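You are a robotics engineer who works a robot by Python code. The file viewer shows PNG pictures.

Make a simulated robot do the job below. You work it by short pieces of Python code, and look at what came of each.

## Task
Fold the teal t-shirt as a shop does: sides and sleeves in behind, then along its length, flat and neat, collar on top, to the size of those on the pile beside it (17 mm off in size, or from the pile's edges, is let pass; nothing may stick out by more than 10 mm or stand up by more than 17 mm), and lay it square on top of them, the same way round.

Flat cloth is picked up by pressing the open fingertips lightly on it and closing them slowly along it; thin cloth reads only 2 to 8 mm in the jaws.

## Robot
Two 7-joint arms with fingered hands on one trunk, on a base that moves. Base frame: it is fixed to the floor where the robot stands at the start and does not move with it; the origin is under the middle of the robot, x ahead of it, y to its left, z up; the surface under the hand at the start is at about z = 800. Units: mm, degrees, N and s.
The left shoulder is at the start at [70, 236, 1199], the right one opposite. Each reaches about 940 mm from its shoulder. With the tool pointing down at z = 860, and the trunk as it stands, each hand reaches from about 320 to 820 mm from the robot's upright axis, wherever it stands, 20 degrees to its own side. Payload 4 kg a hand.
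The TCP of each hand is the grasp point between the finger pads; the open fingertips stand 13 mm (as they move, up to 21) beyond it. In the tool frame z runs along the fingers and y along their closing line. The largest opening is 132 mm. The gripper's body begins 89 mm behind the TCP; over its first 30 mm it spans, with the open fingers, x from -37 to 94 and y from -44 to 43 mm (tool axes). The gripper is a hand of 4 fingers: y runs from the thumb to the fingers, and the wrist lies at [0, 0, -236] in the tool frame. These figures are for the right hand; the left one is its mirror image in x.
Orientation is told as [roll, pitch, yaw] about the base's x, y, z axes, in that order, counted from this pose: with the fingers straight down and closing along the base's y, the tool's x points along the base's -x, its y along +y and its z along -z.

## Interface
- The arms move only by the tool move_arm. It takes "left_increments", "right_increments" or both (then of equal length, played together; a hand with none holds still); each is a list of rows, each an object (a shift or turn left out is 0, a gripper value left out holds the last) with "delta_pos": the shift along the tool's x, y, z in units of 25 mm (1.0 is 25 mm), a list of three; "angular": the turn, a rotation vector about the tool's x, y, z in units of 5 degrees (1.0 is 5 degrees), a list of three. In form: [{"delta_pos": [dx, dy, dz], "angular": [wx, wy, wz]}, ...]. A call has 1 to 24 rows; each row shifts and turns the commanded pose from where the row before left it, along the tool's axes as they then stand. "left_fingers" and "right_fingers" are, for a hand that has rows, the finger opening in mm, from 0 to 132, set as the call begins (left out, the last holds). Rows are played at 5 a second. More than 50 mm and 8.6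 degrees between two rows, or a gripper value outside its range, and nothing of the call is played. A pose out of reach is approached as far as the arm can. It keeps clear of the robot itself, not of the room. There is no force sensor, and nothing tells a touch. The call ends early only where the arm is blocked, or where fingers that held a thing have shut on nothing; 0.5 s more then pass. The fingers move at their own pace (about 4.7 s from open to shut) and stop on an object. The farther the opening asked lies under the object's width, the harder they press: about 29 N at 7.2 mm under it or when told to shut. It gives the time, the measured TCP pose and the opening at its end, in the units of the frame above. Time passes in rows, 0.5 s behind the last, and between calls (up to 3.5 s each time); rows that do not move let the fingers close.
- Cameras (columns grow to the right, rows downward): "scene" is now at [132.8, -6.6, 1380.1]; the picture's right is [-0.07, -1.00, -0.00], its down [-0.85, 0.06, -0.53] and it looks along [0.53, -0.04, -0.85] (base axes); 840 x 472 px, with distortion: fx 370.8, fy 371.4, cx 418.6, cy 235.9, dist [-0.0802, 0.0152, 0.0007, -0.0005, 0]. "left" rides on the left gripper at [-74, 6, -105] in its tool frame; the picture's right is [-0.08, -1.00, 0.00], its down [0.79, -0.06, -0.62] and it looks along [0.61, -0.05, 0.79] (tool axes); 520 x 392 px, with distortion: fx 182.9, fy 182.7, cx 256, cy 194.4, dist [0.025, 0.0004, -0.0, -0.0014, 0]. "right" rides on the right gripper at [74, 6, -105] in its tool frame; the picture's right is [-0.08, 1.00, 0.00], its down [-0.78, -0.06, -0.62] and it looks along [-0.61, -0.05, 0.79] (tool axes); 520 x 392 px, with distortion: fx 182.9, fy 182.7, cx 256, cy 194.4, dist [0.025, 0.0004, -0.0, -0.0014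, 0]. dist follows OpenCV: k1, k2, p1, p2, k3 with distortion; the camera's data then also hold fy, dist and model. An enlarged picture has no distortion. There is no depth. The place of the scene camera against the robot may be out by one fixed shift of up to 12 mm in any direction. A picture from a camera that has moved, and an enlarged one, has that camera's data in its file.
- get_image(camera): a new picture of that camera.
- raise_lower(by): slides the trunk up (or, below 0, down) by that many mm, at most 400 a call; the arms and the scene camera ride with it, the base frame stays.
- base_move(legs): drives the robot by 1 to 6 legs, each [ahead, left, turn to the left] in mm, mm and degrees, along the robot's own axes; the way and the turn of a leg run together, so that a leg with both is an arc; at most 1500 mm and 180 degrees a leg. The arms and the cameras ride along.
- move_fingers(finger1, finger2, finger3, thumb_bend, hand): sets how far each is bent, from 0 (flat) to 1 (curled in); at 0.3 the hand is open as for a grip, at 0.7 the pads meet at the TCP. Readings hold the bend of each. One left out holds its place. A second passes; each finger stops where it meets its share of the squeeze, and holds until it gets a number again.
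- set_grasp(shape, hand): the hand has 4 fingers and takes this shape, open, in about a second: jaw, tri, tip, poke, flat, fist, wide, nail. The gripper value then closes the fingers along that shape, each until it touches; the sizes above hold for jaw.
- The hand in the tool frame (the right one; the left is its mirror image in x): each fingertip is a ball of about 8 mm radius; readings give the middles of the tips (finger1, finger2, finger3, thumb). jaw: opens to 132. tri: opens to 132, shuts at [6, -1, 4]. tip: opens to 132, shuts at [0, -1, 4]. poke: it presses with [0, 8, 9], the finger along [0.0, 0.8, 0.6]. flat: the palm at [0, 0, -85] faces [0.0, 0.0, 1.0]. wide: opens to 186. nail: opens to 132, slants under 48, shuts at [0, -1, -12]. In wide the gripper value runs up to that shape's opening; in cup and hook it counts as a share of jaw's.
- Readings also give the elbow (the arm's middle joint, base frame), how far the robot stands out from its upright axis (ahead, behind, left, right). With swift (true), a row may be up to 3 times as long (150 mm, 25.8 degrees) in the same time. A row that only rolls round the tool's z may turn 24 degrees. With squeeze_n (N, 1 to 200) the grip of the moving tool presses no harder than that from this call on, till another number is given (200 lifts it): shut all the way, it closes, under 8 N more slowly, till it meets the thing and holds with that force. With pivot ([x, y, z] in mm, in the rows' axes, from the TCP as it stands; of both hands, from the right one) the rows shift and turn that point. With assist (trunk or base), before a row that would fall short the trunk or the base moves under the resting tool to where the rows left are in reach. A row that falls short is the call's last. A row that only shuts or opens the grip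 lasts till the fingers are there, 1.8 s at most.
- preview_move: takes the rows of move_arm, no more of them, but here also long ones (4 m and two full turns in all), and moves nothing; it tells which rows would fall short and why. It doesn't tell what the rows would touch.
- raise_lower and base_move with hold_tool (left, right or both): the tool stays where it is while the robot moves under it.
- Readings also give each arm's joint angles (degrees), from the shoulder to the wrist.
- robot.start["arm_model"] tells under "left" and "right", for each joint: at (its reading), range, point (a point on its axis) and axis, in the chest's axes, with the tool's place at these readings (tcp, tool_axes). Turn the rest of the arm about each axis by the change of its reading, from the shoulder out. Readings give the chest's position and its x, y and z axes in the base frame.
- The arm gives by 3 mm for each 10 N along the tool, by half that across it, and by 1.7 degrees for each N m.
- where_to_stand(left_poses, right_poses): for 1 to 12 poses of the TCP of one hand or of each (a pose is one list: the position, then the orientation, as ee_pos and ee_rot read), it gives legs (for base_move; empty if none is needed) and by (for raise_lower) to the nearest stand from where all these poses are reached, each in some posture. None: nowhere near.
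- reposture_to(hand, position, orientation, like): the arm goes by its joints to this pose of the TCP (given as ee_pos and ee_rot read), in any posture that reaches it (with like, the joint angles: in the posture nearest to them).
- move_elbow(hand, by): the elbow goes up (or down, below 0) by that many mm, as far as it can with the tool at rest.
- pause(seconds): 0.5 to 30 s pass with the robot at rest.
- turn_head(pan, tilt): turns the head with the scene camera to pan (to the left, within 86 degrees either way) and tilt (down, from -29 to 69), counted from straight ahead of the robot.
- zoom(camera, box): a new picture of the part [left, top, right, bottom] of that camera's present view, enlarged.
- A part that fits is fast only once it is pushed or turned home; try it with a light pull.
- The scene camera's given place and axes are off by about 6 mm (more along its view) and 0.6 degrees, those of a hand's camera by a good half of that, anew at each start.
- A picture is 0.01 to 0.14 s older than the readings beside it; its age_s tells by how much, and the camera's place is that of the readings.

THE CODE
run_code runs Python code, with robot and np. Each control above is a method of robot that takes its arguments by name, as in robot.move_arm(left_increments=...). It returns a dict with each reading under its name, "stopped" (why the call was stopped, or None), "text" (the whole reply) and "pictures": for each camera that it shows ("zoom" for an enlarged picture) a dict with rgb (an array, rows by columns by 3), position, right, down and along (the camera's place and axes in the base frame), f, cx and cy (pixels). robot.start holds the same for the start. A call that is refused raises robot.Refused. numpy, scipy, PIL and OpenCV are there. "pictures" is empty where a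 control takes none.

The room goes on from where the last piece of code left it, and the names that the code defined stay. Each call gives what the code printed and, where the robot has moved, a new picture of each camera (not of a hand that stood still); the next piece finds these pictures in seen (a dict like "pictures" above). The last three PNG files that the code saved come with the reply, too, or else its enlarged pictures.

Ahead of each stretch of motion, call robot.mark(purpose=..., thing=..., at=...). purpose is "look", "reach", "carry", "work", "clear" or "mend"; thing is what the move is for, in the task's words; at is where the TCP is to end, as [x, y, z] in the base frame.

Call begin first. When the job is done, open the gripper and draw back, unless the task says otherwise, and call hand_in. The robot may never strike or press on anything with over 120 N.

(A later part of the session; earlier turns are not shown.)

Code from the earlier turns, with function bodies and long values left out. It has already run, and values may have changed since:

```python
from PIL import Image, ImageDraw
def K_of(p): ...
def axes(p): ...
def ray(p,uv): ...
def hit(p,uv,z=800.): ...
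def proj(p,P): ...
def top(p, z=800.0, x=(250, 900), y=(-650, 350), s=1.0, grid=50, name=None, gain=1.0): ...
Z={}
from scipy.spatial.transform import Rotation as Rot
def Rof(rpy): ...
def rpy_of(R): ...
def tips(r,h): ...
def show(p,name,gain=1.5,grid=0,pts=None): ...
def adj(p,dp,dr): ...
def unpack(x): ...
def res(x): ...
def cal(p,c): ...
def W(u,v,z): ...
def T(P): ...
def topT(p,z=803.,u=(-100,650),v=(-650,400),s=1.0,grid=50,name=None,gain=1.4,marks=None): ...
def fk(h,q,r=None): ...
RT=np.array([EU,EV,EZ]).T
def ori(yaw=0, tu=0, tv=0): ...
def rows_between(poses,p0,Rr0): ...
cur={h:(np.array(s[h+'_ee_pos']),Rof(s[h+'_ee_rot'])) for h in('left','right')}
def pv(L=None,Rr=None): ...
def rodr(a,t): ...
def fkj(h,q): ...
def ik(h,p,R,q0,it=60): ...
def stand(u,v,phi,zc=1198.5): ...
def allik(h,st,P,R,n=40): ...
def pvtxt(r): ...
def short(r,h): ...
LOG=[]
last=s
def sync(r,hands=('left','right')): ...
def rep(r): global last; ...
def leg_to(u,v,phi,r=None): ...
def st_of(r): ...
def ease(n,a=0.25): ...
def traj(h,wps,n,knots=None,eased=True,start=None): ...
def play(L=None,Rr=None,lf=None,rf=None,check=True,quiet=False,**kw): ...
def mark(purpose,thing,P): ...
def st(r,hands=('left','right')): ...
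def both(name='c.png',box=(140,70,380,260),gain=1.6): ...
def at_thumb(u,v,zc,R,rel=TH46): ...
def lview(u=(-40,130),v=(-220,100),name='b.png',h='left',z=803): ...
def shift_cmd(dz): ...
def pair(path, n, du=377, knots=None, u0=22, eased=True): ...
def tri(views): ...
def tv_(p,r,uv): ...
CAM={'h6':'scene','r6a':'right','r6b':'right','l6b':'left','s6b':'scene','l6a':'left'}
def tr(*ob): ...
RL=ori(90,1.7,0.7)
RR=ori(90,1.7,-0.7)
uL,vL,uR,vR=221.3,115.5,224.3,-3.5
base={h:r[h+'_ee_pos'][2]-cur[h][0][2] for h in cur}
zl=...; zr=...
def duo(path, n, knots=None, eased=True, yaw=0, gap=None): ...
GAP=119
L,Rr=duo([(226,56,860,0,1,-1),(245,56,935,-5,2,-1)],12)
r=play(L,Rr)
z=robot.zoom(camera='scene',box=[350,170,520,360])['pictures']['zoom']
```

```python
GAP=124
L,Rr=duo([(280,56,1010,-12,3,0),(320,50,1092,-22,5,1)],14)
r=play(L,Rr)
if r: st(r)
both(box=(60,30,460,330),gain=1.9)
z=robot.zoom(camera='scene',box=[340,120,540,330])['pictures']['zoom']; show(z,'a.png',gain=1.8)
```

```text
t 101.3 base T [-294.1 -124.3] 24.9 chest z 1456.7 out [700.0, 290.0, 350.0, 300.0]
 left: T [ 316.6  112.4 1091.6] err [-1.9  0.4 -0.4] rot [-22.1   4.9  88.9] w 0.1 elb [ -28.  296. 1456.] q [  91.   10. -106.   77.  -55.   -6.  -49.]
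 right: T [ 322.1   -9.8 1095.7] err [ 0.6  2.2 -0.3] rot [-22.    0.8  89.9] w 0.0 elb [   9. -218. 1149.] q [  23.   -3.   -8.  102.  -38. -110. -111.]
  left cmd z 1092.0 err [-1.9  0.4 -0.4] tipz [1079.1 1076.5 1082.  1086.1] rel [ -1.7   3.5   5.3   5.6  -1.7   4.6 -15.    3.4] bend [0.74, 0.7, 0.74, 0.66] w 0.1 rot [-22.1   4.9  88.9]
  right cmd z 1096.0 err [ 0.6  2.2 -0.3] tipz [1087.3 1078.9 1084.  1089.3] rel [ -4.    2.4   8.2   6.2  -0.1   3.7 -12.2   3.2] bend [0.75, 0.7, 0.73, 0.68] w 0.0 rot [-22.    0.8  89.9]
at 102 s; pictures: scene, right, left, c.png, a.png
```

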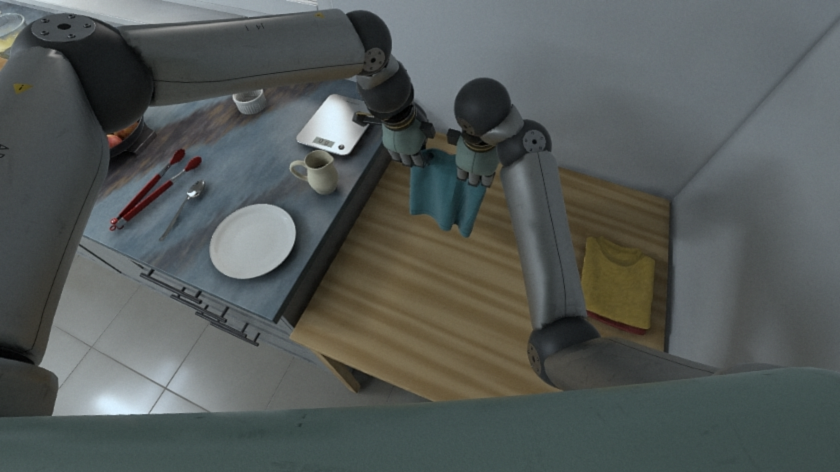

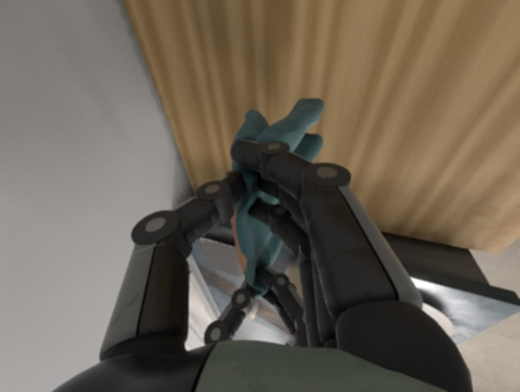

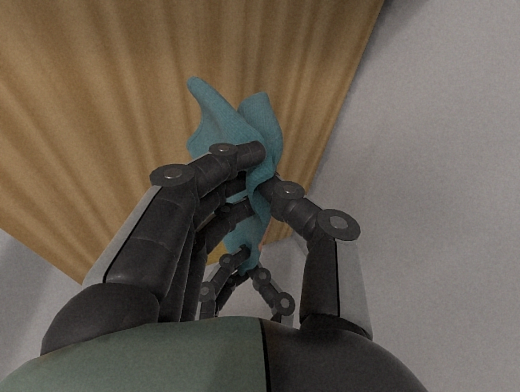

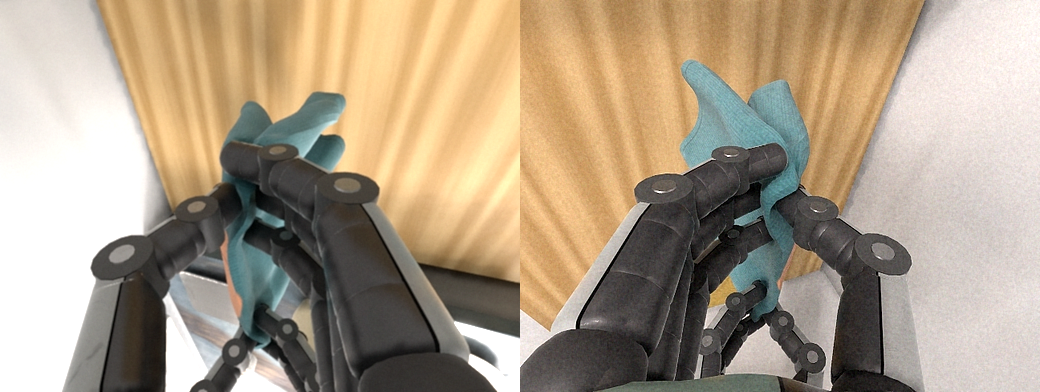

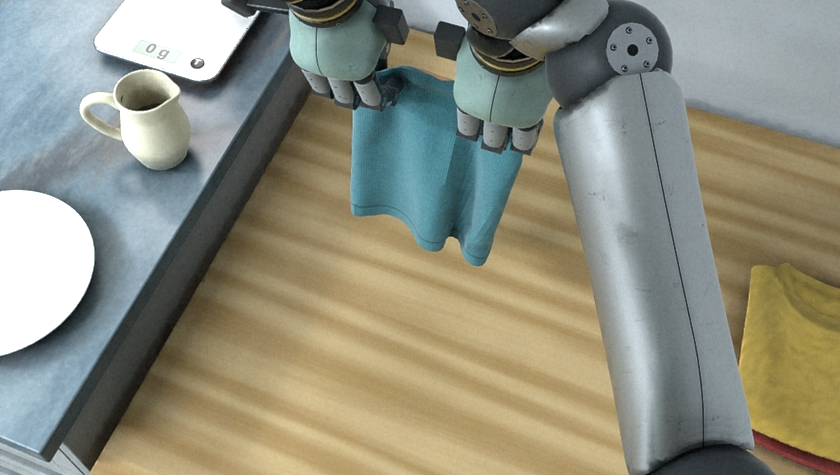

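```python
Z['w7']=robot.zoom(camera='scene',box=[620,20,840,230])['pictures']['zoom']; show(Z['w7'],'a.png',gain=1.8,grid=50)
Z['p7']=robot.zoom(camera='scene',box=[560,225,700,345])['pictures']['zoom']; show(Z['p7'],'b.png',gain=1.6,grid=50)
show(Z['s1_pile'],'c.png',gain=1.6,grid=50)
```

```text
at 103 s; pictures: a.png, b.png, c.png
```

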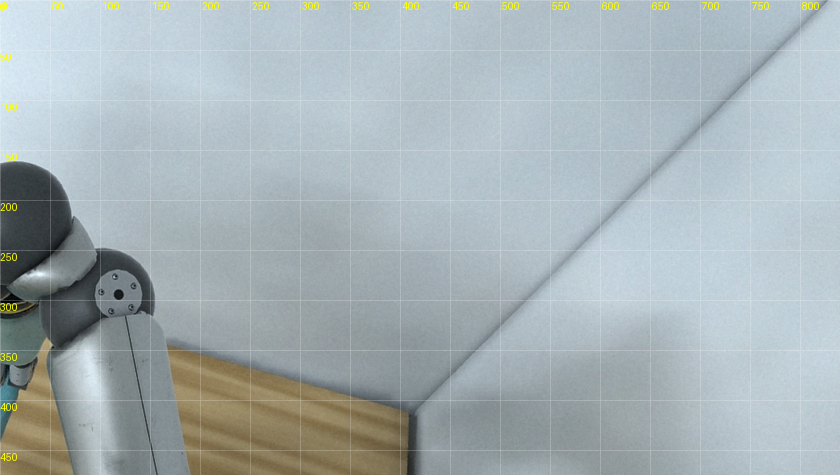

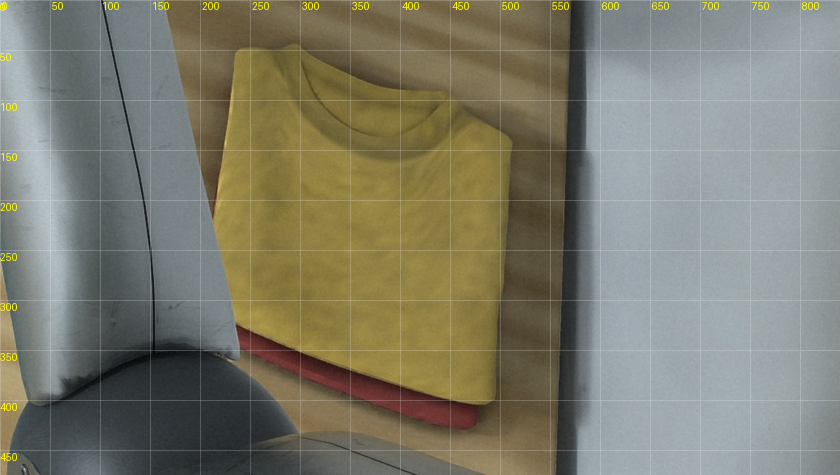

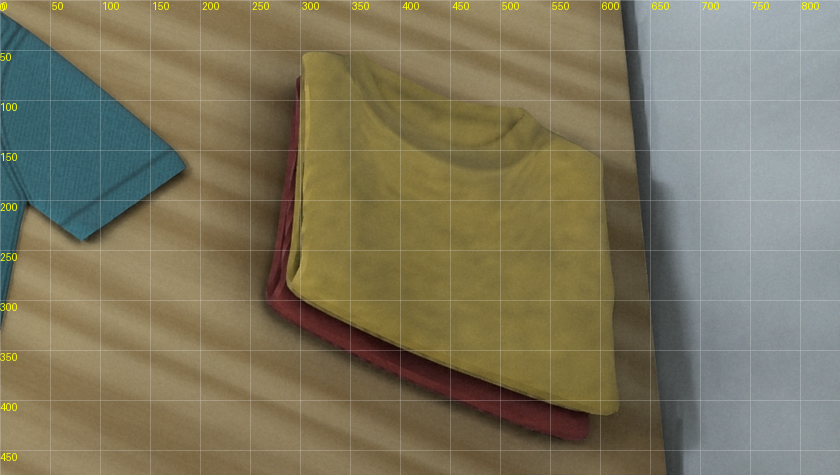

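```python
pc=cal(Z['w7'],'scene')
print('table corner',T(hit(pc,[(408,412)],801)))
o=T(pc['position'])
for uv in[(425,404),(600,228),(800,27)]:
    d=ray(pc,[uv])[0]@RT
    print([ (o+d*(uu-o[0])/d[0]).round().tolist() for uu in(700,715,730)])
print('table right edge',T(hit(cal(Z['p7'],'scene'),[(570,10),(557,420)],801)))
CAM.update(p7='scene',s1_pile='scene',pile_s='scene',pile_r='right',r2_pile='right')
print('R peak',tr(('p7',(447,92)),('s1_pile',(521,108)),('pile_s',(452,55)),('pile_r',(243,346)),('r2_pile',(239,302))))
print('L peak',tr(('p7',(296,44)),('s1_pile',(351,52)),('pile_r',(366,355)),('r2_pile',(402,274))))
print('far L',tr(('p7',(236,49)),('s1_pile',(303,53)),('pile_r',(411,343)),('r2_pile',(443,229))))
print('far R',tr(('p7',(511,139)),('s1_pile',(601,158)),('pile_s',(551,88)),('r2_pile',(128,277))))
print('near R',tr(('p7',(492,402)),('s1_pile',(616,412)),('pile_s',(639,386)),('pile_r',(101,66))))
print('near L',tr(('s1_pile',(290,290)),('pile_s',(244,349)),('pile_r',(403,97))))
print('red near R',tr(('p7',(472,427)),('s1_pile',(585,437)),('pile_s',(615,432)),('pile_r',(115,39))))
print('red near L',tr(('s1_pile',(267,300)),('pile_s',(226,377)),('pile_r',(407,87))))
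print('neck',tr(('p7',(378,136)),('pile_r',(296,297)),('r2_pile',(243,183))))
```

```text
table corner [[ 697.2 -539.   801. ]]
[[700.0, -550.0, 821.0], [715.0, -558.0, 807.0], [730.0, -566.0, 793.0]]
[[700.0, -547.0, 1119.0], [715.0, -555.0, 1110.0], [730.0, -563.0, 1102.0]]
[[700.0, -546.0, 1321.0], [715.0, -554.0, 1316.0], [730.0, -562.0, 1310.0]]
table right edge [[ 594.2 -539.3  801. ]
 [ 272.3 -538.2  801. ]]
R peak (array([ 467.8, -446.6,  829.1]), [1.2, 0.8, 1.9, 3.7, 1.6])
L peak (array([ 472.7, -347.2,  823.5]), [2.5, 0.5, 2.2, 0.5])
far L (array([ 446.3, -308.4,  833.4]), [0.6, 1.8, 1.9, 1.9])
far R (array([ 441.8, -488.2,  834.5]), [1.4, 1.0, 1.5, 0.4])
near R (array([ 249.9, -483.2,  834.8]), [1.4, 2.3, 2.6, 1.2])
near L (array([ 251.8, -313. ,  830.1]), [1.9, 1.0, 1.7])
red near R (array([ 240.7, -483.7,  813.5]), [1.4, 2.6, 3.0, 1.1])
red near L (array([ 252.9, -313.2,  809.5]), [2.8, 1.4, 1.9])
neck (array([ 417.7, -402.1,  821.4]), [7.5, 4.9, 2.9])
at 103 s; pictures: none, as the robot has not moved
```

```python
mark('carry','teal t-shirt',W(262,-458,862))
def Rw_of(r): return Rot.from_euler('z',r['robot x, y, heading'][2],degrees=True).as_matrix(),np.array([*r['robot x, y, heading'][:2],0.])
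def ride(r0,r1):
    A0,b0=Rw_of(r0);A1,b1=Rw_of(r1);D=A1@A0.T
    for h in cur: cur[h]=(b1+D@(cur[h][0]-b0),D@cur[h][1])
r0=last; leg=leg_to(-255,-130,-11); print(leg)
r=robot.base_move(legs=[leg]); ride(r0,r); rep(r); st(r)
z=robot.zoom(camera='scene',box=[340,120,540,330])['pictures']['zoom']; show(z,'a.png',gain=1.8)
```

```text
[38.793959875198084, -10.614866362214812, -35.9]
t 104.8 base T [-252.4 -130.5] -10.6 chest z 1456.7 out [700.0, 290.0, 350.0, 300.0]
 left: T [ 379.1 -292.9 1092. ] err [-4.5  1.   0. ] rot [-22.1   4.9  53.1] w 0.0 elb [ 208.   56. 1457.] q [  91.   10. -106.   77.  -55.   -6.  -49.]
 right: T [ 311.5 -395.  1095.9] err [-2.5  1.6 -0.1] rot [-22.1   0.9  54. ] w 0.0 elb [ -64. -381. 1149.] q [  23.   -3.   -8.  102.  -38. -110. -111.]
  left cmd z 1092.0 err [-4.5  1.   0. ] tipz [1079.9 1075.5 1082.4 1086.5] rel [ -2.6   3.4   7.5   6.1  -1.7   4.6 -15.    3.4] bend [0.74, 0.7, 0.74, 0.66] w 0.0 rot [-22.1   4.9  53.1]
  right cmd z 1096.0 err [-2.5  1.6 -0.1] tipz [1087.5 1079.1 1084.2 1089.5] rel [ -4.    2.4   8.2   6.2  -0.1   3.7 -12.2   3.2] bend [0.75, 0.7, 0.73, 0.68] w 0.0 rot [-22.1   0.9  54. ]
at 105 s; pictures: scene, right, left, a.png
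```

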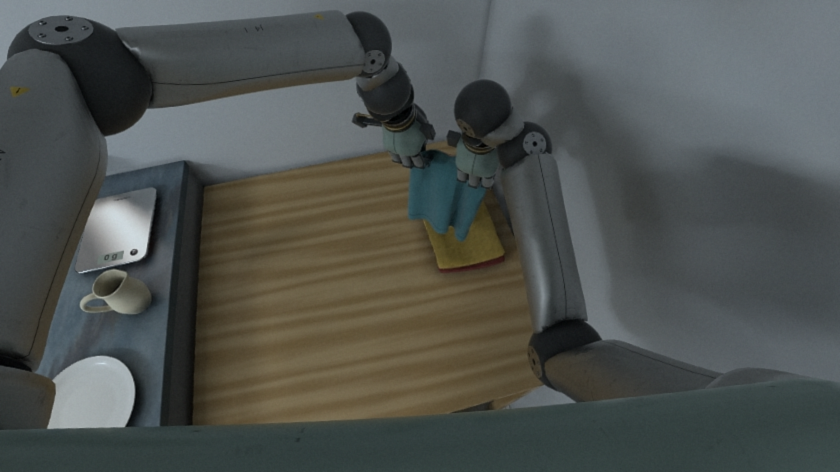

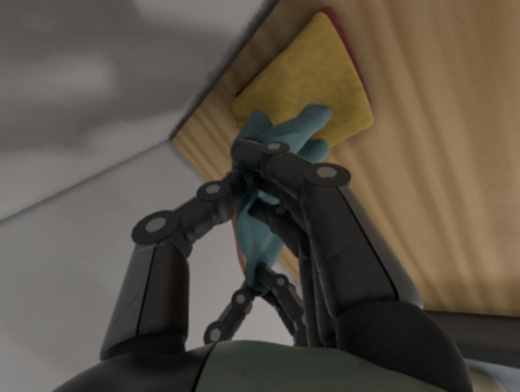

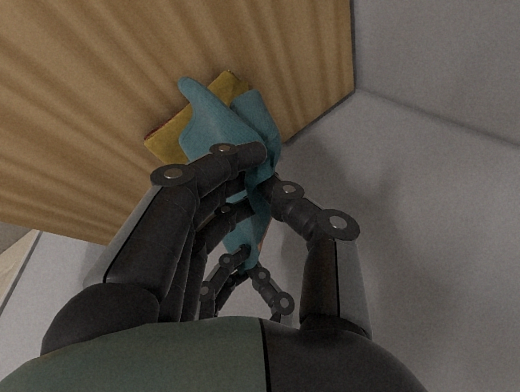

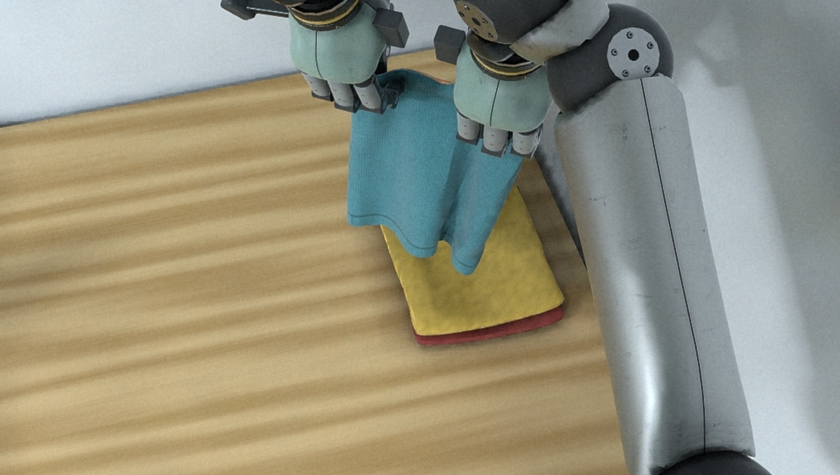

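```python
for h in cur: cur[h]=(cur[h][0]+(W(-3.7,0,0)-W(0,0,0)),cur[h][1])
GAP=128
for path in ([(420,-372,1092,-22,6,7,-17),(485,-394,1092,-22,6,10,0),(380,-396,985,-22,6,10,0),(262,-397,865,-25,7,10,0)],):
    L,Rr=duo(path,20); print(pvtxt(pv(L,Rr)))
L,Rr=duo([(425,-372,1092,-22,6,7,-15),(485,-392,1092,-22,6,10,0)],14)
r=play(L,Rr)
if r: st(r)
both(box=(60,30,460,330),gain=1.9)
z=robot.zoom(camera='scene',box=[400,90,600,290])['pictures']['zoom']; show(z,'a.png',gain=1.8)
```

```text
every row is in reach
left fingertips at the last pose, as now bent (base frame): [[570.0, -381.0, 8
t 109.9 base T [-252.4 -130.5] -10.6 chest z 1456.1 out [830.0, 290.0, 310.0, 330.0]
 left: T [ 485.3 -332.1 1091.8] err [ 1.8 -4.1 -0.2] rot [-22.2   5.7  88.4] w 0.0 elb [ 135. -123. 1419.] q [  87.  -22. -126.   16.  -57.   16.  -28.]
 right: T [ 488.4 -456.6 1095.6] err [ 1.9 -0.6 -0.4] rot [-22.5   9.6  87.8] w 0.0 elb [  57. -456. 1272.] q [  53.    6.  -17.   54.  -45.  -79. -135.]
  left cmd z 1092.0 err [ 1.8 -4.1 -0.2] tipz [1079.3 1075.3 1082.5 1085.9] rel [ -2.6   3.4   7.5   6.1  -1.7   4.6 -13.9   3.4] bend [0.74, 0.7, 0.74, 0.66] w 0.0 rot [-22.2   5.7  88.4]
  right cmd z 1096.0 err [ 1.9 -0.6 -0.4] tipz [1090.8 1078.8 1080.6 1089.3] rel [ -4.    2.4   8.2   6.2  -1.2   4.  -12.2   3.2] bend [0.75, 0.7, 0.74, 0.68] w 0.0 rot [-22.5   9.6  87.8]
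at 110 s; pictures: scene, right, left, c.png, a.png
```

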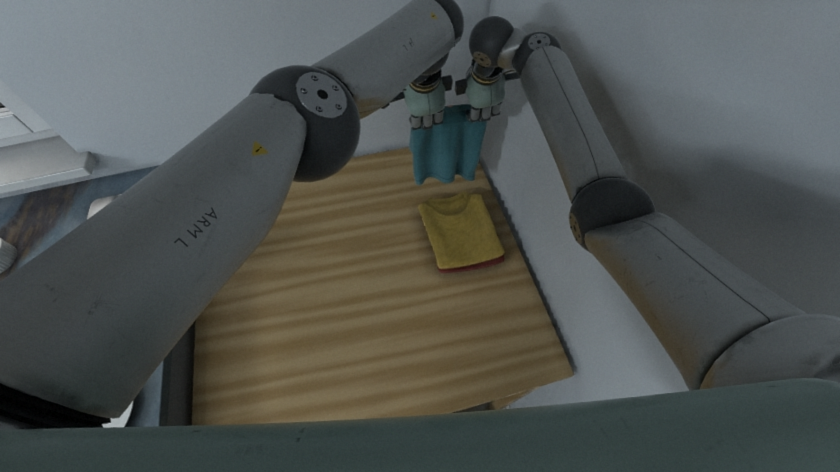

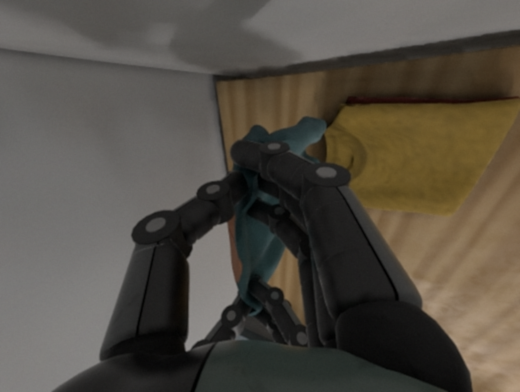

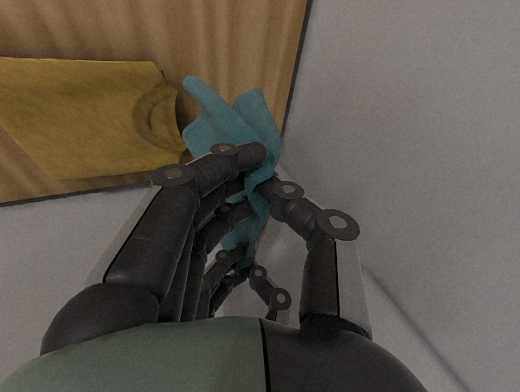

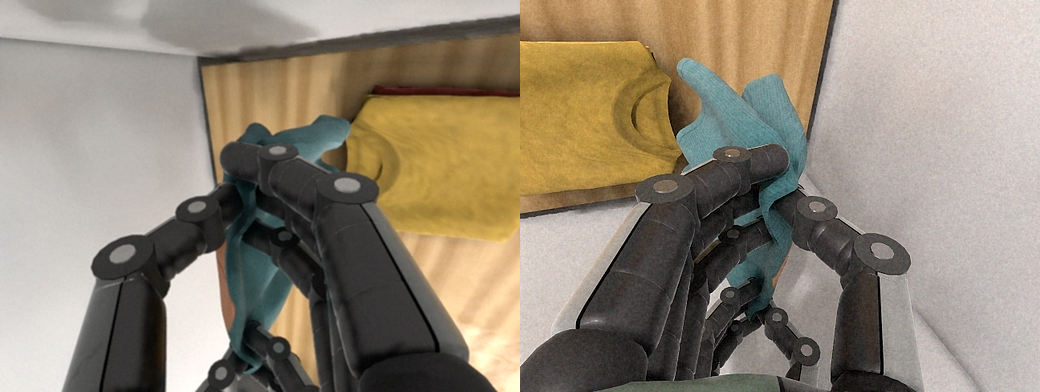

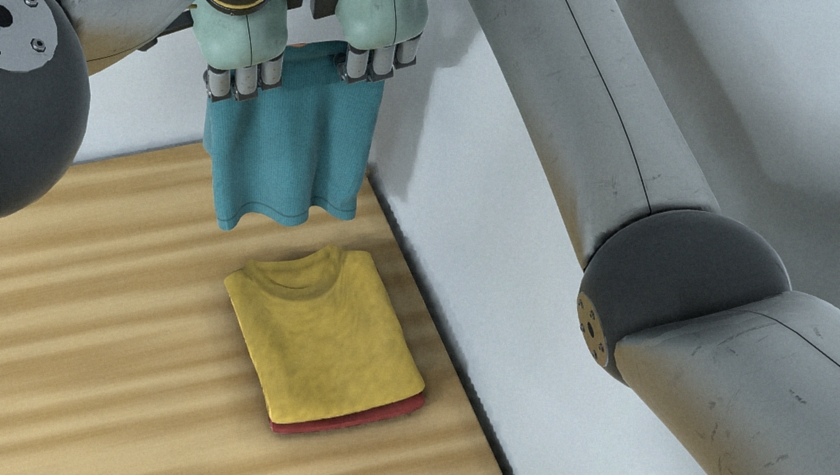

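```python
Z['s8']=robot.zoom(camera='scene',box=[390,95,510,215])['pictures']['zoom']; show(Z['s8'],'a.png',gain=2.0,grid=50)
Z['l8']=robot.zoom(camera='left',box=[140,50,320,190])['pictures']['zoom']; show(Z['l8'],'b.png',gain=2.2,grid=50)
Z['r8']=robot.zoom(camera='right',box=[210,85,390,220])['pictures']['zoom']; show(Z['r8'],'c.png',gain=2.2,grid=50)
CAM.update(s8='scene',l8='left',r8='right')
```

```text
at 111 s; pictures: a.png, b.png, c.png
```

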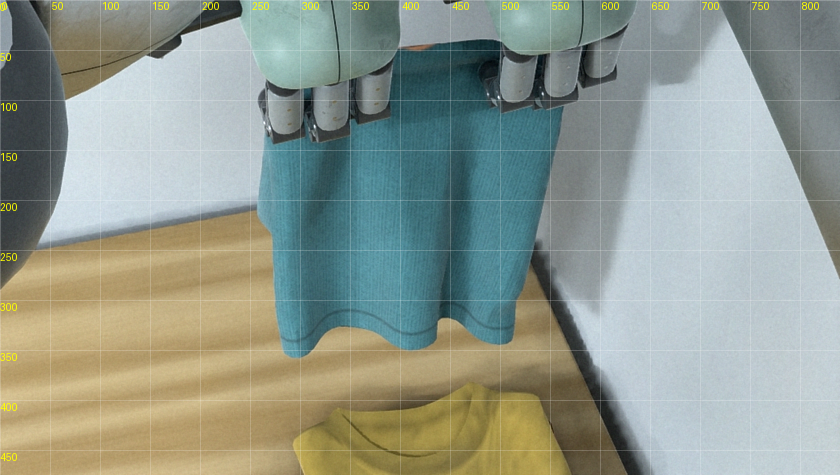

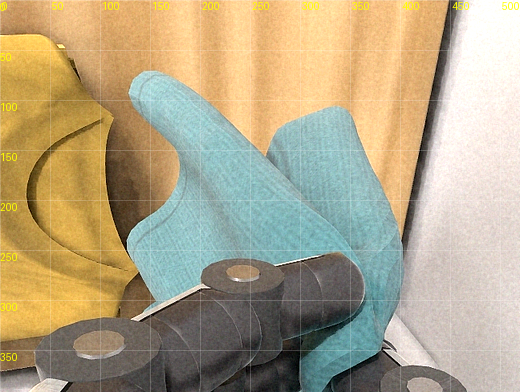

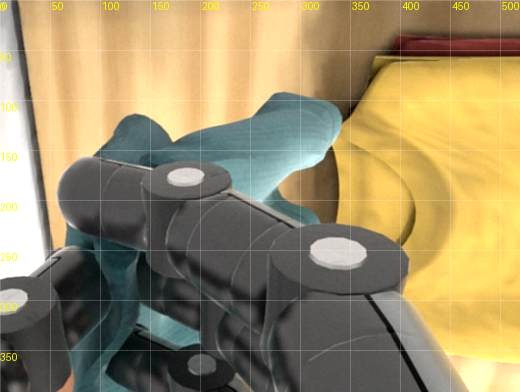

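```python
print('hem L',tr(('s8',(297,357)),('l8',(130,90))))
print('hem valley',tr(('s8',(345,326)),('l8',(180,175))))
print('hem mid',tr(('s8',(415,349)),('l8',(127,243))))
print('hem R',tr(('s8',(503,344)),('r8',(340,115))))
print('pile L peak',tr(('s8',(338,408)),('l8',(111,118))),'R peak',tr(('s8',(472,383)),('l8',(137,270)),('r8',(335,120))))
print('chest L low',T(hit(cal(Z['l8'],'left'),[(290,122),(340,110)],880)),'chest R low',T(hit(cal(Z['r8'],'right'),[(130,115)],880)))
for h in('left','right'):
    p=robot.get_image(camera=h)['pictures'][h]
    topT(cal(p,h),z=834,u=(200,620),v=(-580,-260),s=1.6,grid=20,name=h+'.png',gain=1.6)
p=robot.zoom(camera='scene',box=[400,170,540,290])['pictures']['zoom']
topT(cal(p,'scene'),z=834,u=(200,620),v=(-580,-260),s=1.6,grid=20,name='s.png',gain=1.6)
Image.fromarray(np.hstack([np.array(Image.open(n+'.png')) for n in('left','right','s')])).save('d.png')
```

```text
hem L (array([ 471. , -319.4,  883.9]), [0.3, 0.3])
hem valley (array([ 489.8, -359.2,  884.1]), [1.4, 1.4])
hem mid (array([ 456.4, -397.1,  885.5]), [0.8, 0.8])
hem R (array([ 458.9, -462.9,  869.9]), [0.6, 0.6])
pile L peak (array([ 462.6, -347.3,  829.1]), [0.0, 0.0]) R peak (array([ 463.8, -450.2,  822. ]), [2.4, 2.4, 2.2])
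chest L low [[ 554.1 -336.7  880. ]
 [ 584.1 -331.   880. ]] chest R low [[ 580.4 -463.3  880. ]]
at 111 s; pictures: right.png, s.png, d.png
```

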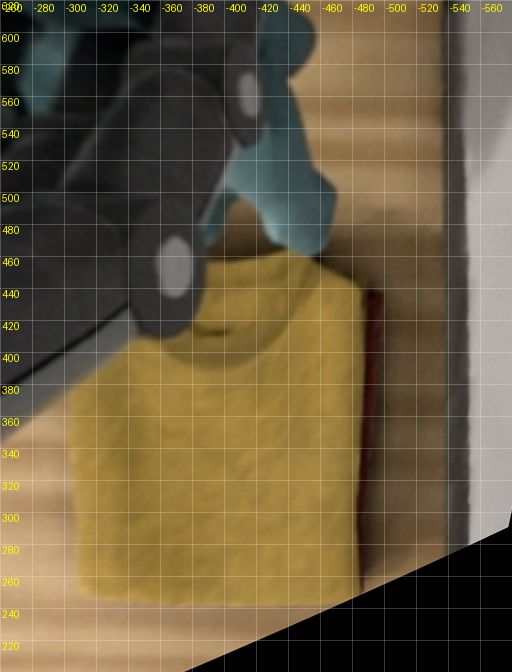

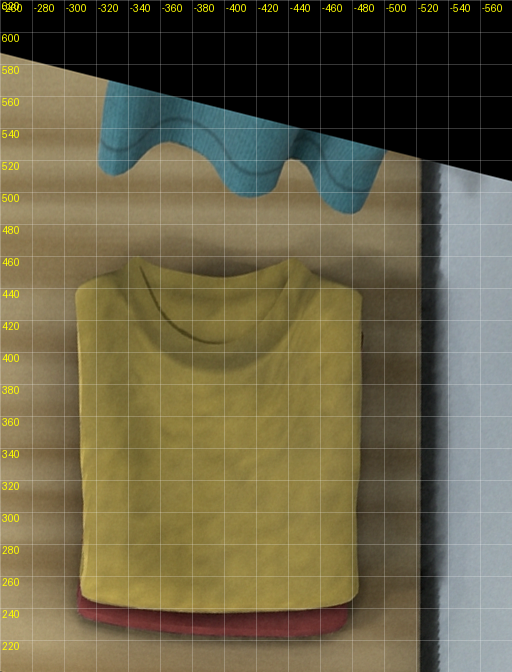

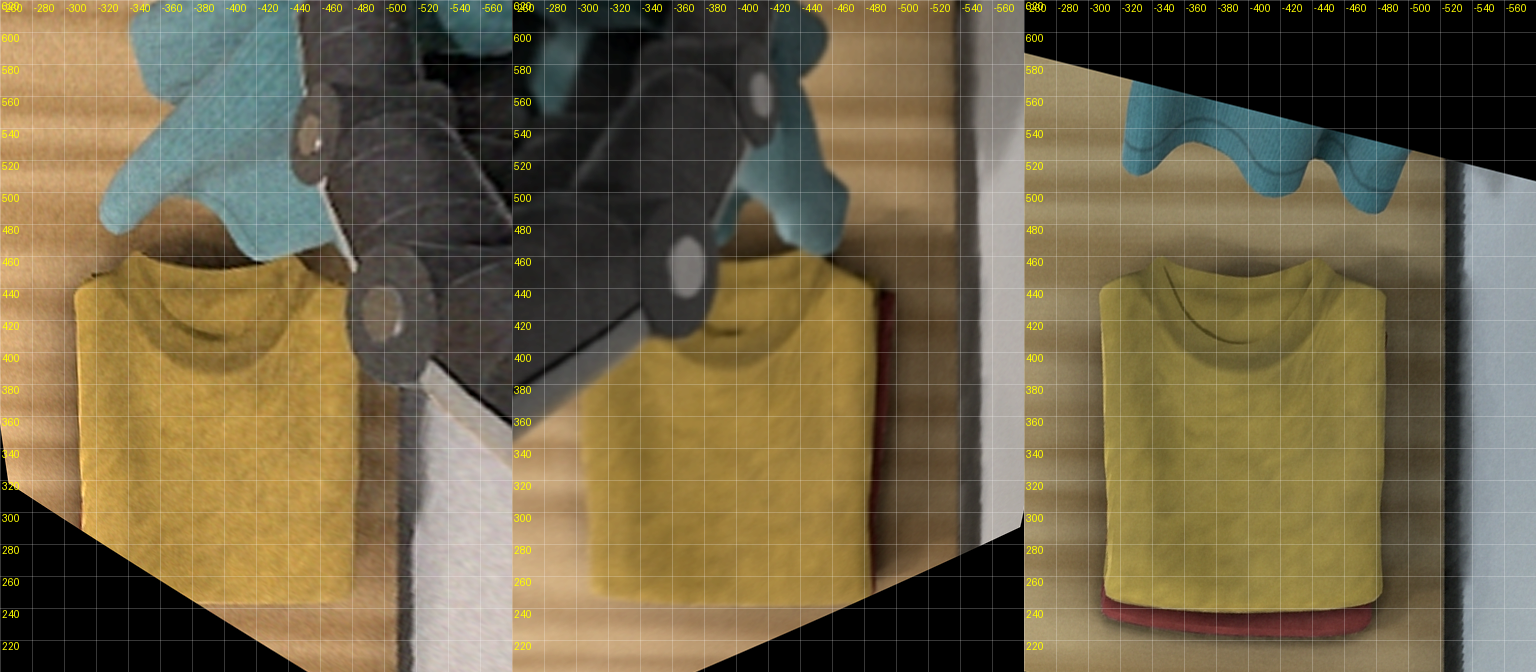

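```python
def sim(h,q,poses,r):
    c,A=st_of(r); p0,R0_,_=fk(h,q,r); off=p0-np.array(r[h+'_ee_pos']); out=[]
    for P,R in poses:
        q,pts,ok=ik(h,A.T@(P+off-c),A.T@R,q); out.append((q.copy(),T(pts@A.T+c),ok))
    return out
rb=[r for r in LOG if abs(r['clock']-104.8)<.05][0]
o=sim('right',np.array(rb['right_joint angles']),Rr,rb); print('check',o[-1][0],o[-1][1][3],last['right_joint angles'],T(last['right_elbow']))
lay=[(478,-393,1048,-22,6,10,0),(430,-394,1015,-22,6,10,0),(350,-395,950,-24,6,10,0),(262,-395,868,-28,7,10,0)]
L2,R2=duo(lay,24); print(pvtxt(pv(L2,R2)))
for q,pts,ok in sim('right',np.array(last['right_joint angles']),R2,last)[::3]: print(q.round(),pts[3].round(),pts[4].round(),ok)
```

```text
check [  52.8    5.6  -16.    54.3  -44.2  -79.7 -137. ] [  58.3 -453.  1271.7] [53.1, 5.9, -16.7, 54.4, -45.3, -79.2, -135.1] [  56.7 -455.9 1271.9]
every row is in reach
left fingertips at the last pose, as now bent (base frame): [[571.0, -379.0, 8
[  53.    6.  -17.   54.  -46.  -79. -135.] [  60. -456. 1271.] [ 338. -469. 1314.] True
[  51.    7.  -20.   53.  -43.  -75. -135.] [  52. -461. 1262.] [ 333. -467. 1288.] True
[  45.    9.  -20.   61.  -44.  -76. -133.] [  25. -469. 1231.] [ 305. -471. 1258.] True
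[  36.   12.  -19.   72.  -46.  -76. -130.] [ -17. -479. 1196.] [ 263. -474. 1229.] True
[  28.   16.  -21.   79.  -45.  -74. -128.] [ -58. -494. 1174.] [ 222. -475. 1199.] True
[  22.   21.  -26.   85.  -40.  -70. -126.] [ -99. -515. 1163.] [ 180. -475. 1169.] True
[  17.   28.  -33.   90.  -31.  -65. -125.] [-136. -541. 1162.] [ 136. -472. 1137.] True
[  14.   32.  -39.   92.  -22.  -61. -126.] [-159. -559. 1167.] [ 102. -469. 1111.] True
at 111 s; pictures: scene
```

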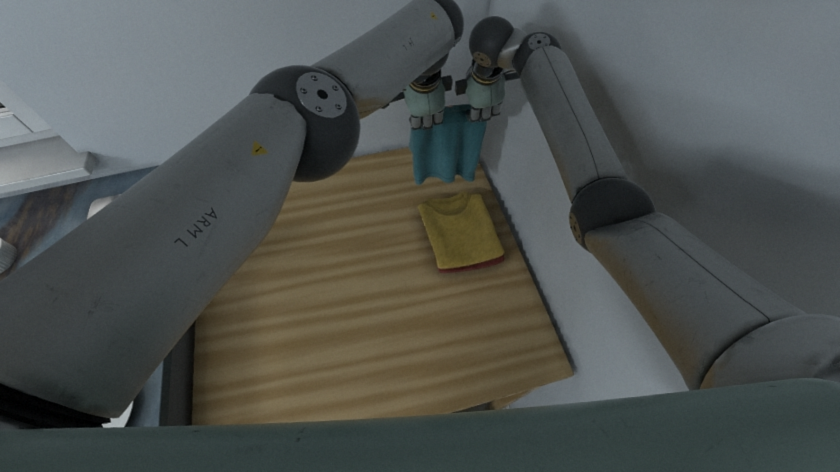

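```python
def selfmotion(h,q,r,sgn,n=14,step=4):
    c,A=st_of(r); p,R,_,_=fkj(h,q); out=[]; prev=None
    for i in range(n):
        _,_,pts,J=fkj(h,q); nv=np.linalg.svd(J)[2][-1]
        if prev is None: nv=nv*np.sign(nv[2])*sgn
        elif nv@prev<0: nv=-nv
        prev=nv; q,pts,ok=ik(h,p,R,q+nv*step); out.append((q.copy(),T(pts@A.T+c),ok))
    return out
q0=np.array(last['right_joint angles'])
for q,pts,ok in selfmotion('right',q0,last,1,n=12,step=6):
    o=sim('right',q,R2,last)
    print(q.round(),pts[3].round(),pts[4].round(),'-> end',o[-1][0].round(),o[-1][1][3].round(),'min v',min(a[1][3][1] for a in o).round(),min(a[1][4][1] for a in o).round(),all(a[2] for a in o))
```

```text
[  52.    5.  -16.   56.  -42.  -80. -139.] [  57. -453. 1266.] [ 335. -465. 1312.] -> end [  12.   32.  -38.   92.  -19.  -60. -129.] [-169. -555. 1163.] min v -555.0 -473.0 True
[  51.    5.  -15.   57.  -38.  -81. -143.] [  55. -449. 1261.] [ 332. -462. 1309.] -> end [  11.   30.  -36.   92.  -17.  -61. -133.] [-174. -547. 1157.] min v -547.0 -469.0 True
[  50.    4.  -14.   58.  -34.  -82. -147.] [  53. -446. 1257.] [ 330. -457. 1306.] -> end [   9.   29.  -33.   92.  -16.  -61. -137.] [-179. -539. 1151.] min v -539.0 -465.0 True
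[  49.    4.  -14.   59.  -30.  -83. -151.] [  51. -442. 1253.] [ 328. -453. 1303.] -> end [   8.   27.  -31.   92.  -14.  -62. -141.] [-184. -529. 1146.] min v -529.0 -461.0 True
[  49.    3.  -13.   59.  -25.  -83. -156.] [  49. -439. 1249.] [ 326. -448. 1300.] -> end [   6.   25.  -29.   92.  -11.  -62. -146.] [-189. -519. 1140.] min v -519.0 -456.0 True
[  48.    3.  -13.   60.  -21.  -84. -160.] [  47. -436. 1247.] [ 324. -444. 1298.] -> end [   5.   23.  -27.   93.   -9.  -62. -150.] [-193. -507. 1135.] min v -507.0 -451.0 True
[  48.    2.  -13.   61.  -17.  -84. -164.] [  46. -433. 1244.] [ 323. -439. 1296.] -> end [   4.   21.  -24.   93.   -6.  -62. -155.] [-197. -495. 1130.] min v -495.0 -446.0 True
[  47.    2.  -13.   61.  -13.  -84. -168.] [  45. -429. 1242.] [ 322. -433. 1295.] -> end [   3.   19.  -22.   93.   -4.  -63. -160.] [-201. -483. 1125.] min v -483.0 -440.0 True
[  47.    1.  -13.   61.   -9.  -85. -171.] [  45. -427. 1241.] [ 322. -429. 1293.] -> end [   2.   17.  -21.   93.   -1.  -63. -165.] [-203. -472. 1122.] min v -472.0 -435.0 True
[  47.    1.  -13.   62.   -5.  -85. -175.] [  44. -424. 1239.] [ 321. -424. 1292.] -> end [   2.   17.  -21.   93.   -1.  -63. -165.] [-203. -473. 1122.] min v -473.0 -435.0 True
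[  47.    1.  -13.   61.   -9.  -85. -171.] [  45. -427. 1241.] [ 322. -429. 1293.] -> end [   2.   17.  -21.   93.   -1.  -63. -165.] [-203. -472. 1122.] min v -472.0 -435.0 True
[  47.    1.  -13.   62.   -5.  -85. -175.] [  44. -424. 1239.] [ 321. -424. 1292.] -> end [   2.   17.  -21.   93.   -1.  -63. -165.] [-203. -473. 1122.] min v -473.0 -435.0 True
at 111 s; pictures: none, as the robot has not moved
```

```python
def sim2(h,q,seq,r):
    p0,_,_=fk(h,q,r); off=p0-np.array(r[h+'_ee_pos']); out=[]
    for (c,A),(P,R) in seq:
        q,pts,ok=ik(h,A.T@(P+off-c),A.T@R,q); out.append((q.copy(),T(pts@A.T+c),ok))
    return out
s0=np.array([-252.4+3,-130.5,-10.6,1456.])
lay2=lay+[(262,-395,868,-40,7,10,0),(215,-385,930,-35,10,10,0)]
L2,R2=duo(lay2,24)
for tgt in [(-240,-85,-30,1456),(-240,-60,-30,1456),(-230,-40,-35,1456),(-220,-30,-40,1456),(-260,-60,-30,1400),(-250,-40,-35,1380),(-215,-50,-25,1456)]:
    tgt=np.array(tgt,float); line=str(tgt)
    for h,PP in(('right',R2),('left',L2)):
        seq=[(stand(*(s0+(tgt-s0)*t)),cur[h]) for t in np.linspace(0,1,10)]+[(stand(*tgt),p) for p in PP]
        o=sim2(h,np.array(last[h+'_joint angles']),seq,last)
        line+=f"\n   {h} ok {all(a[2] for a in o)} start {o[9][0].round()} end {o[-1][0].round()} elbow minv {min(a[1][3][1] for a in o):.0f} wrist minv {min(a[1][4][1] for a in o):.0f}"
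    print(line)
```

```text
[-240.  -85.  -30. 1456.]
   right ok False start [  76.  -20.  -21.    4.  -12.  -56. -171.] end [  66.  -14.  -93.    3.  -58.   -4. -106.] elbow minv -455 wrist minv -468
   left ok True start [  94.   12. -117.   58.  -60.   -4.  -11.] end [  72.    2. -118.   89.  -72.  -53.   33.] elbow minv -117 wrist minv -312
[-240.  -60.  -30. 1456.]
   right ok False start [  67.  -14.  -21.   23.  -14.  -66. -171.] end [  12.   22.  -33.   96.  -19.  -58. -151.] elbow minv -455 wrist minv -468
   left ok True start [  93.    7. -118.   51.  -60.   -1.  -11.] end [  73.   -2. -119.   84.  -70.  -50.   32.] elbow minv -117 wrist minv -310
[-230.  -40.  -35. 1456.]
   right ok False start [  67.  -17.  -23.   23.  -16.  -65. -171.] end [  15.   20.  -35.   93.  -23.  -56. -152.] elbow minv -455 wrist minv -468
   left ok True start [  94.   13. -116.   57.  -61.   -4.   -8.] end [  72.   -0. -118.   84.  -74.  -50.   37.] elbow minv -117 wrist minv -314
[-220.  -30.  -40. 1456.]
   right ok False start [  66.  -19.  -25.   23.  -17.  -65. -171.] end [  22.   20.  -43.   89.  -27.  -53. -145.] elbow minv -455 wrist minv -468
   left ok True start [  94.   21. -114.   65.  -63.   -8.   -4.] end [  71.    3. -116.   86.  -78.  -51.   42.] elbow minv -117 wrist minv -320
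[-260.  -60.  -30. 1400.]
   right ok False start [  71.  -15.  -19.   23.  -15.  -70. -171.] end [  75.  -12. -102.    3.  -67.   10. -104.] elbow minv -455 wrist minv -493
   left ok True start [  98.    6. -118.   47.  -63.    5.  -15.] end [  81.   -0. -118.   91.  -75.  -44.   36.] elbow minv -117 wrist minv -313
[-250.  -40.  -35. 1380.]
   right ok False start [  83.  -21.  -18.    3.  -17.  -61. -171.] end [  78.  -12.  -96.    3.  -71.    8. -110.] elbow minv -455 wrist minv -515
   left ok True start [ 100.   12. -115.   54.  -67.    1.  -11.] end [  83.    2. -116.   94.  -80.  -42.   44.] elbow minv -117 wrist minv -319
[-215.  -50.  -25. 1456.]
   right ok True start [  63.   -3.  -25.   35.  -39.  -68. -147.] end [  12.   37.  -39.  103.  -23.  -55. -132.] elbow minv -503 wrist minv -468
   left ok True start [  93.   -3. -118.   45.  -60.    1.  -11.] end [  72.  -11. -121.   79.  -70.  -47.   31.] elbow minv -117 wrist minv -309
at 111 s; pictures: none, as the robot has not moved
```

```python
for tgt in [(-235,-60,-22,1456),(-240,-40,-22,1456),(-235,-30,-25,1456),(-230,-10,-28,1456),(-225,0,-30,1456),(-215,10,-32,1456),(-240,-20,-26,1456)]:
    tgt=np.array(tgt,float); line=str(tgt)
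    for h,PP in(('right',R2),('left',L2)):
        seq=[(stand(*(s0+(tgt-s0)*t)),cur[h]) for t in np.linspace(0,1,10)]+[(stand(*tgt),p) for p in PP]
        o=sim2(h,np.array(last[h+'_joint angles']),seq,last)
        line+=f"\n   {h} ok {all(a[2] for a in o)} start {o[9][0].round()} end {o[-1][0].round()} elbow minv {min(a[1][3][1] for a in o[9:]):.0f} wrist minv {min(a[1][4][1] for a in o[9:]):.0f}"
    print(line)
```

```text
[-235.  -60.  -22. 1456.]
   right ok True start [  64.   -2.  -25.   32.  -37.  -67. -147.] end [  12.   37.  -39.  103.  -22.  -56. -131.] elbow minv -515 wrist minv -464
   left ok True start [  91.  -10. -123.   32.  -58.    9.  -17.] end [  74.  -11. -122.   78.  -65.  -46.   26.] elbow minv -87 wrist minv -304
[-240.  -40.  -22. 1456.]
   right ok True start [  67.   -2.  -25.   26.  -34.  -63. -152.] end [  12.   37.  -36.  101.  -25.  -54. -131.] elbow minv -495 wrist minv -461
   left ok False start [  86.  -21. -142.   15.  -53.   28.  -12.] end [  74.  -14. -123.   74.  -63.  -43.   24.] elbow minv -96 wrist minv -304
[-235.  -30.  -25. 1456.]
   right ok True start [  72.   -7.  -24.   16.  -28.  -59. -159.] end [  18.   39.  -43.   99.  -26.  -51. -127.] elbow minv -500 wrist minv -463
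   left ok True start [  89.  -14. -126.   23.  -59.   13.  -17.] end [  72.  -11. -119.   74.  -66.  -46.   25.] elbow minv -90 wrist minv -302
[-230.  -10.  -28. 1456.]
   right ok False start [  68.   -8.  -19.   21.  -19.  -64. -171.] end [  10.   25.  -25.   96.  -27.  -54. -148.] elbow minv -409 wrist minv -444
   left ok True start [  89.  -11. -125.   25.  -60.   11.  -16.] end [  73.  -12. -120.   72.  -67.  -44.   27.] elbow minv -82 wrist minv -303
[-225.    0.  -30. 1456.]
   right ok False start [  76.  -11.  -21.    7.  -19.  -56. -171.] end [  66.    3.  -76.    3.  -59.   -1. -126.] elbow minv -402 wrist minv -559
   left ok True start [  90.   -8. -123.   30.  -60.    8.  -14.] end [  73.  -12. -121.   71.  -68.  -43.   29.] elbow minv -83 wrist minv -304
[-215.   10.  -32. 1456.]
   right ok False start [  67.  -10.  -20.   23.  -21.  -64. -171.] end [  30.   39.  -55.   94.  -30.  -44. -122.] elbow minv -478 wrist minv -457
   left ok True start [  91.   -5. -120.   36.  -61.    5.  -11.] end [  73.  -12. -120.   71.  -69.  -43.   32.] elbow minv -85 wrist minv -306
[-240.  -20.  -26. 1456.]
   right ok False start [  71.   -8.  -19.   16.  -18.  -61. -171.] end [  65.    2.  -79.    3.  -56.   -1. -121.] elbow minv -414 wrist minv -562
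   left ok True start [  86.  -18. -137.   15.  -56.   23.  -14.] end [  70.  -10. -116.   72.  -66.  -48.   20.] elbow minv -92 wrist minv -304
at 111 s; pictures: none, as the robot has not moved
```

```python
part1=[(478,-393,1048,-22,6,10,0),(430,-394,1015,-22,6,10,0),(390,-394,982,-23,6,10,0)]
La,Ra=duo(part1,12)
save=dict(cur); cur['left'],cur['right']=La[-1],Ra[-1]
Lb,Rb=duo([(350,-395,950,-24,6,10,0),(262,-395,868,-30,7,10,0),(262,-395,866,-38,7,10,0),(225,-380,930,-35,12,14,0)],20)
cur.update(save)
for tgt in [s0,(-235,-70,-20,1456)]:
    tgt=np.array(tgt,float); print(tgt); stn=stand(*tgt)
    seq=[(stand(*(s0+(tgt-s0)*t)),cur['right']) for t in np.linspace(0,1,8)]+[(stn,p) for p in Ra]
    o=sim2('right',np.array(last['right_joint angles']),seq,last); q=o[-1][0]; print(' mid',q.round(),o[-1][1][3].round())
    fake={'chest position':stn[0],'chest axes':stn[1].T}
    for q2,pts,ok in selfmotion('right',q,fake,1,n=10,step=6)[1::2]:
        o=sim2('right',q2,[(stn,p) for p in Rb],last)
        print('  ',q2.round(),pts[3].round(),'-> end',o[-1][0].round(),'min v',min(a[1][3][1] for a in o).round(),min(a[1][4][1] for a in o).round(),all(a[2] for a in o))
```

```text
[-249.4 -130.5  -10.6 1456. ]
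 mid [  32.   14.  -20.   74.  -45.  -75. -129.] [ -37. -485. 1186.]
   [  30.   12.  -18.   76.  -38.  -77. -138.] [ -44. -473. 1177.] -> end [  -2.   41.  -58.  100.   29.  -50. -148.] min v -580.0 -468.0 True
   [  29.   11.  -16.   77.  -31.  -78. -146.] [ -50. -463. 1170.] -> end [  -6.   38.  -51.  100.   28.  -49. -154.] min v -563.0 -462.0 True
   [  27.    9.  -15.   78.  -23.  -79. -155.] [ -54. -453. 1165.] -> end [ -11.   34.  -44.  100.   27.  -47. -160.] min v -540.0 -454.0 True
   [  26.    8.  -15.   79.  -14.  -79. -163.] [ -57. -444. 1160.] -> end [ -15.   29.  -36.  100.   26.  -45. -168.] min v -511.0 -445.0 True
   [  25.    6.  -14.   79.   -7.  -80. -171.] [ -59. -436. 1158.] -> end [ -17.   26.  -32.  100.   25.  -44. -171.] min v -496.0 -435.0 True
[-235.  -70.  -20. 1456.]
 mid [  39.   11.  -26.   65.  -43.  -68. -136.] [ -45. -444. 1209.]
   [  37.    9.  -23.   66.  -37.  -71. -145.] [ -50. -431. 1198.] -> end [   7.   34.  -59.   93.   17.  -49. -149.] min v -492.0 -413.0 True
   [  35.    7.  -20.   67.  -30.  -73. -153.] [ -55. -419. 1190.] -> end [   3.   31.  -52.   93.   17.  -48. -156.] min v -473.0 -406.0 True
   [  33.    5.  -18.   69.  -22.  -74. -162.] [ -58. -407. 1183.] -> end [  -1.   27.  -45.   93.   18.  -47. -163.] min v -449.0 -399.0 True
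   [  32.    3.  -16.   69.  -14.  -75. -170.] [ -59. -395. 1178.] -> end [  -5.   22.  -38.   93.   18.  -46. -171.] min v -420.0 -389.0 True
   [  32.    3.  -16.   69.  -14.  -75. -171.] [ -60. -395. 1178.] -> end [  -5.   22.  -38.   93.   18.  -46. -171.] min v -420.0 -389.0 True
at 111 s; pictures: none, as the robot has not moved
```

```python
mark('carry','teal t-shirt',W(262,-458,868))
before={h:np.array(last[h+'_ee_pos']) for h in cur}
leg=leg_to(-235,-70,-20); print(leg)
r=robot.base_move(legs=[leg],hold_tool='both'); rep(r); st(r)
z=robot.zoom(camera='scene',box=[330,60,560,290])['pictures']['zoom']; show(z,'a.png',gain=1.8)
```

```text
[0.8191644418399426, 62.97156388880456, -9.399999999999999]
t 113.1 base T [-235.  -69.] -20.4 chest z 1456.0 out [850.0, 290.0, 300.0, 300.0]
 left: T [ 483.7 -333.1 1091.7] err [ 0.2 -5.1 -0.3] rot [-22.    5.8  88.2] w 0.0 elb [ 200.  -70. 1439.] q [  89.  -10. -114.   33.  -61.    1.  -22.]
 right: T [ 488. -459. 1095.] err [ 1.5 -3.  -1. ] rot [-22.2   9.6  87.5] w 0.0 elb [  50. -418. 1313.] q [  61.    1.  -24.   40.  -41.  -70. -142.]
  left cmd z 1092.0 err [ 0.2 -5.1 -0.3] tipz [1079.2 1075.2 1082.4 1085.7] rel [ -2.6   3.4   7.5   6.1  -1.7   4.6 -13.9   3.4] bend [0.74, 0.7, 0.74, 0.66] w 0.0 rot [-22.    5.8  88.2]
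  right cmd z 1096.0 err [ 1.5 -3.  -1. ] tipz [1090.2 1078.2 1080.  1088.6] rel [ -4.    2.4   8.2   6.2  -1.2   4.  -12.2   3.2] bend [0.75, 0.7, 0.74, 0.68] w 0.0 rot [-22.2   9.6  87.5]
at 113 s; pictures: scene, a.png
```

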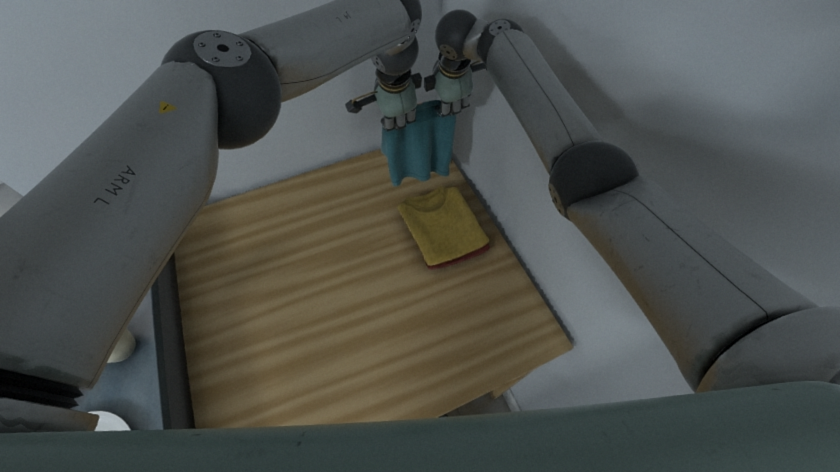

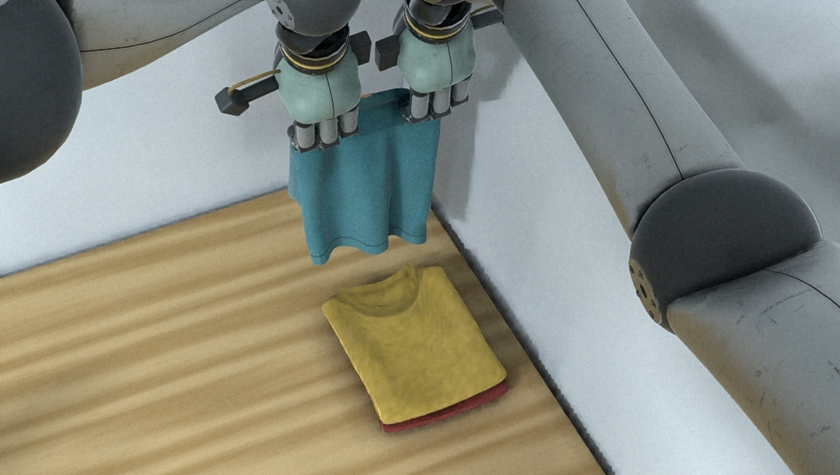

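```python
for h in cur: cur[h]=(np.array(last[h+'_ee_pos']),cur[h][1])
GAP=127
L,Rr=duo([(482,-396,1046,-22,6,10,0),(432,-396,1012,-22,6,10,0),(385,-396,975,-22,6,10,0)],16)
print([a[1][3].round() for a in sim('right',np.array(last['right_joint angles']),Rr,last)[3::4]])
r=play(L,Rr)
if r: st(r)
both(box=(60,30,460,330),gain=1.9)
z=robot.zoom(camera='scene',box=[360,110,540,280])['pictures']['zoom']; show(z,'a.png',gain=1.8)
```

```text
[array([  49., -418., 1304.]), array([  21., -430., 1265.]), array([ -20., -441., 1223.]), array([ -45., -447., 1204.])]
t 118.1 base T [-235.  -69.] -20.3 chest z 1456.3 out [760.0, 290.0, 300.0, 360.0]
 left: T [ 382.2 -331.4  975.2] err [-1.3  1.1  0.2] rot [-22.    5.9  88.2] w 0.0 elb [ 209.  -42. 1384.] q [  80.   -5. -113.   54.  -56.  -17.   -9.]
 right: T [ 385.  -458.   978.9] err [-1.5  1.5 -0.1] rot [-22.2   9.5  87.6] w 0.0 elb [ -48. -445. 1205.] q [  38.   11.  -27.   66.  -44.  -69. -134.]
  left cmd z 975.0 err [-1.3  1.1  0.2] tipz [962.6 958.7 966.  969.2] rel [ -2.6   3.4   7.5   6.1  -1.7   4.6 -13.9   3.4] bend [0.74, 0.7, 0.74, 0.66] w 0.0 rot [-22.    5.9  88.2]
  right cmd z 979.0 err [-1.5  1.5 -0.1] tipz [974.  962.1 963.9 972.5] rel [ -4.    2.4   8.2   6.2  -1.2   4.  -12.2   3.2] bend [0.75, 0.7, 0.74, 0.68] w 0.0 rot [-22.2   9.5  87.6]
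at 118 s; pictures: scene, right, left, c.png, a.png
```

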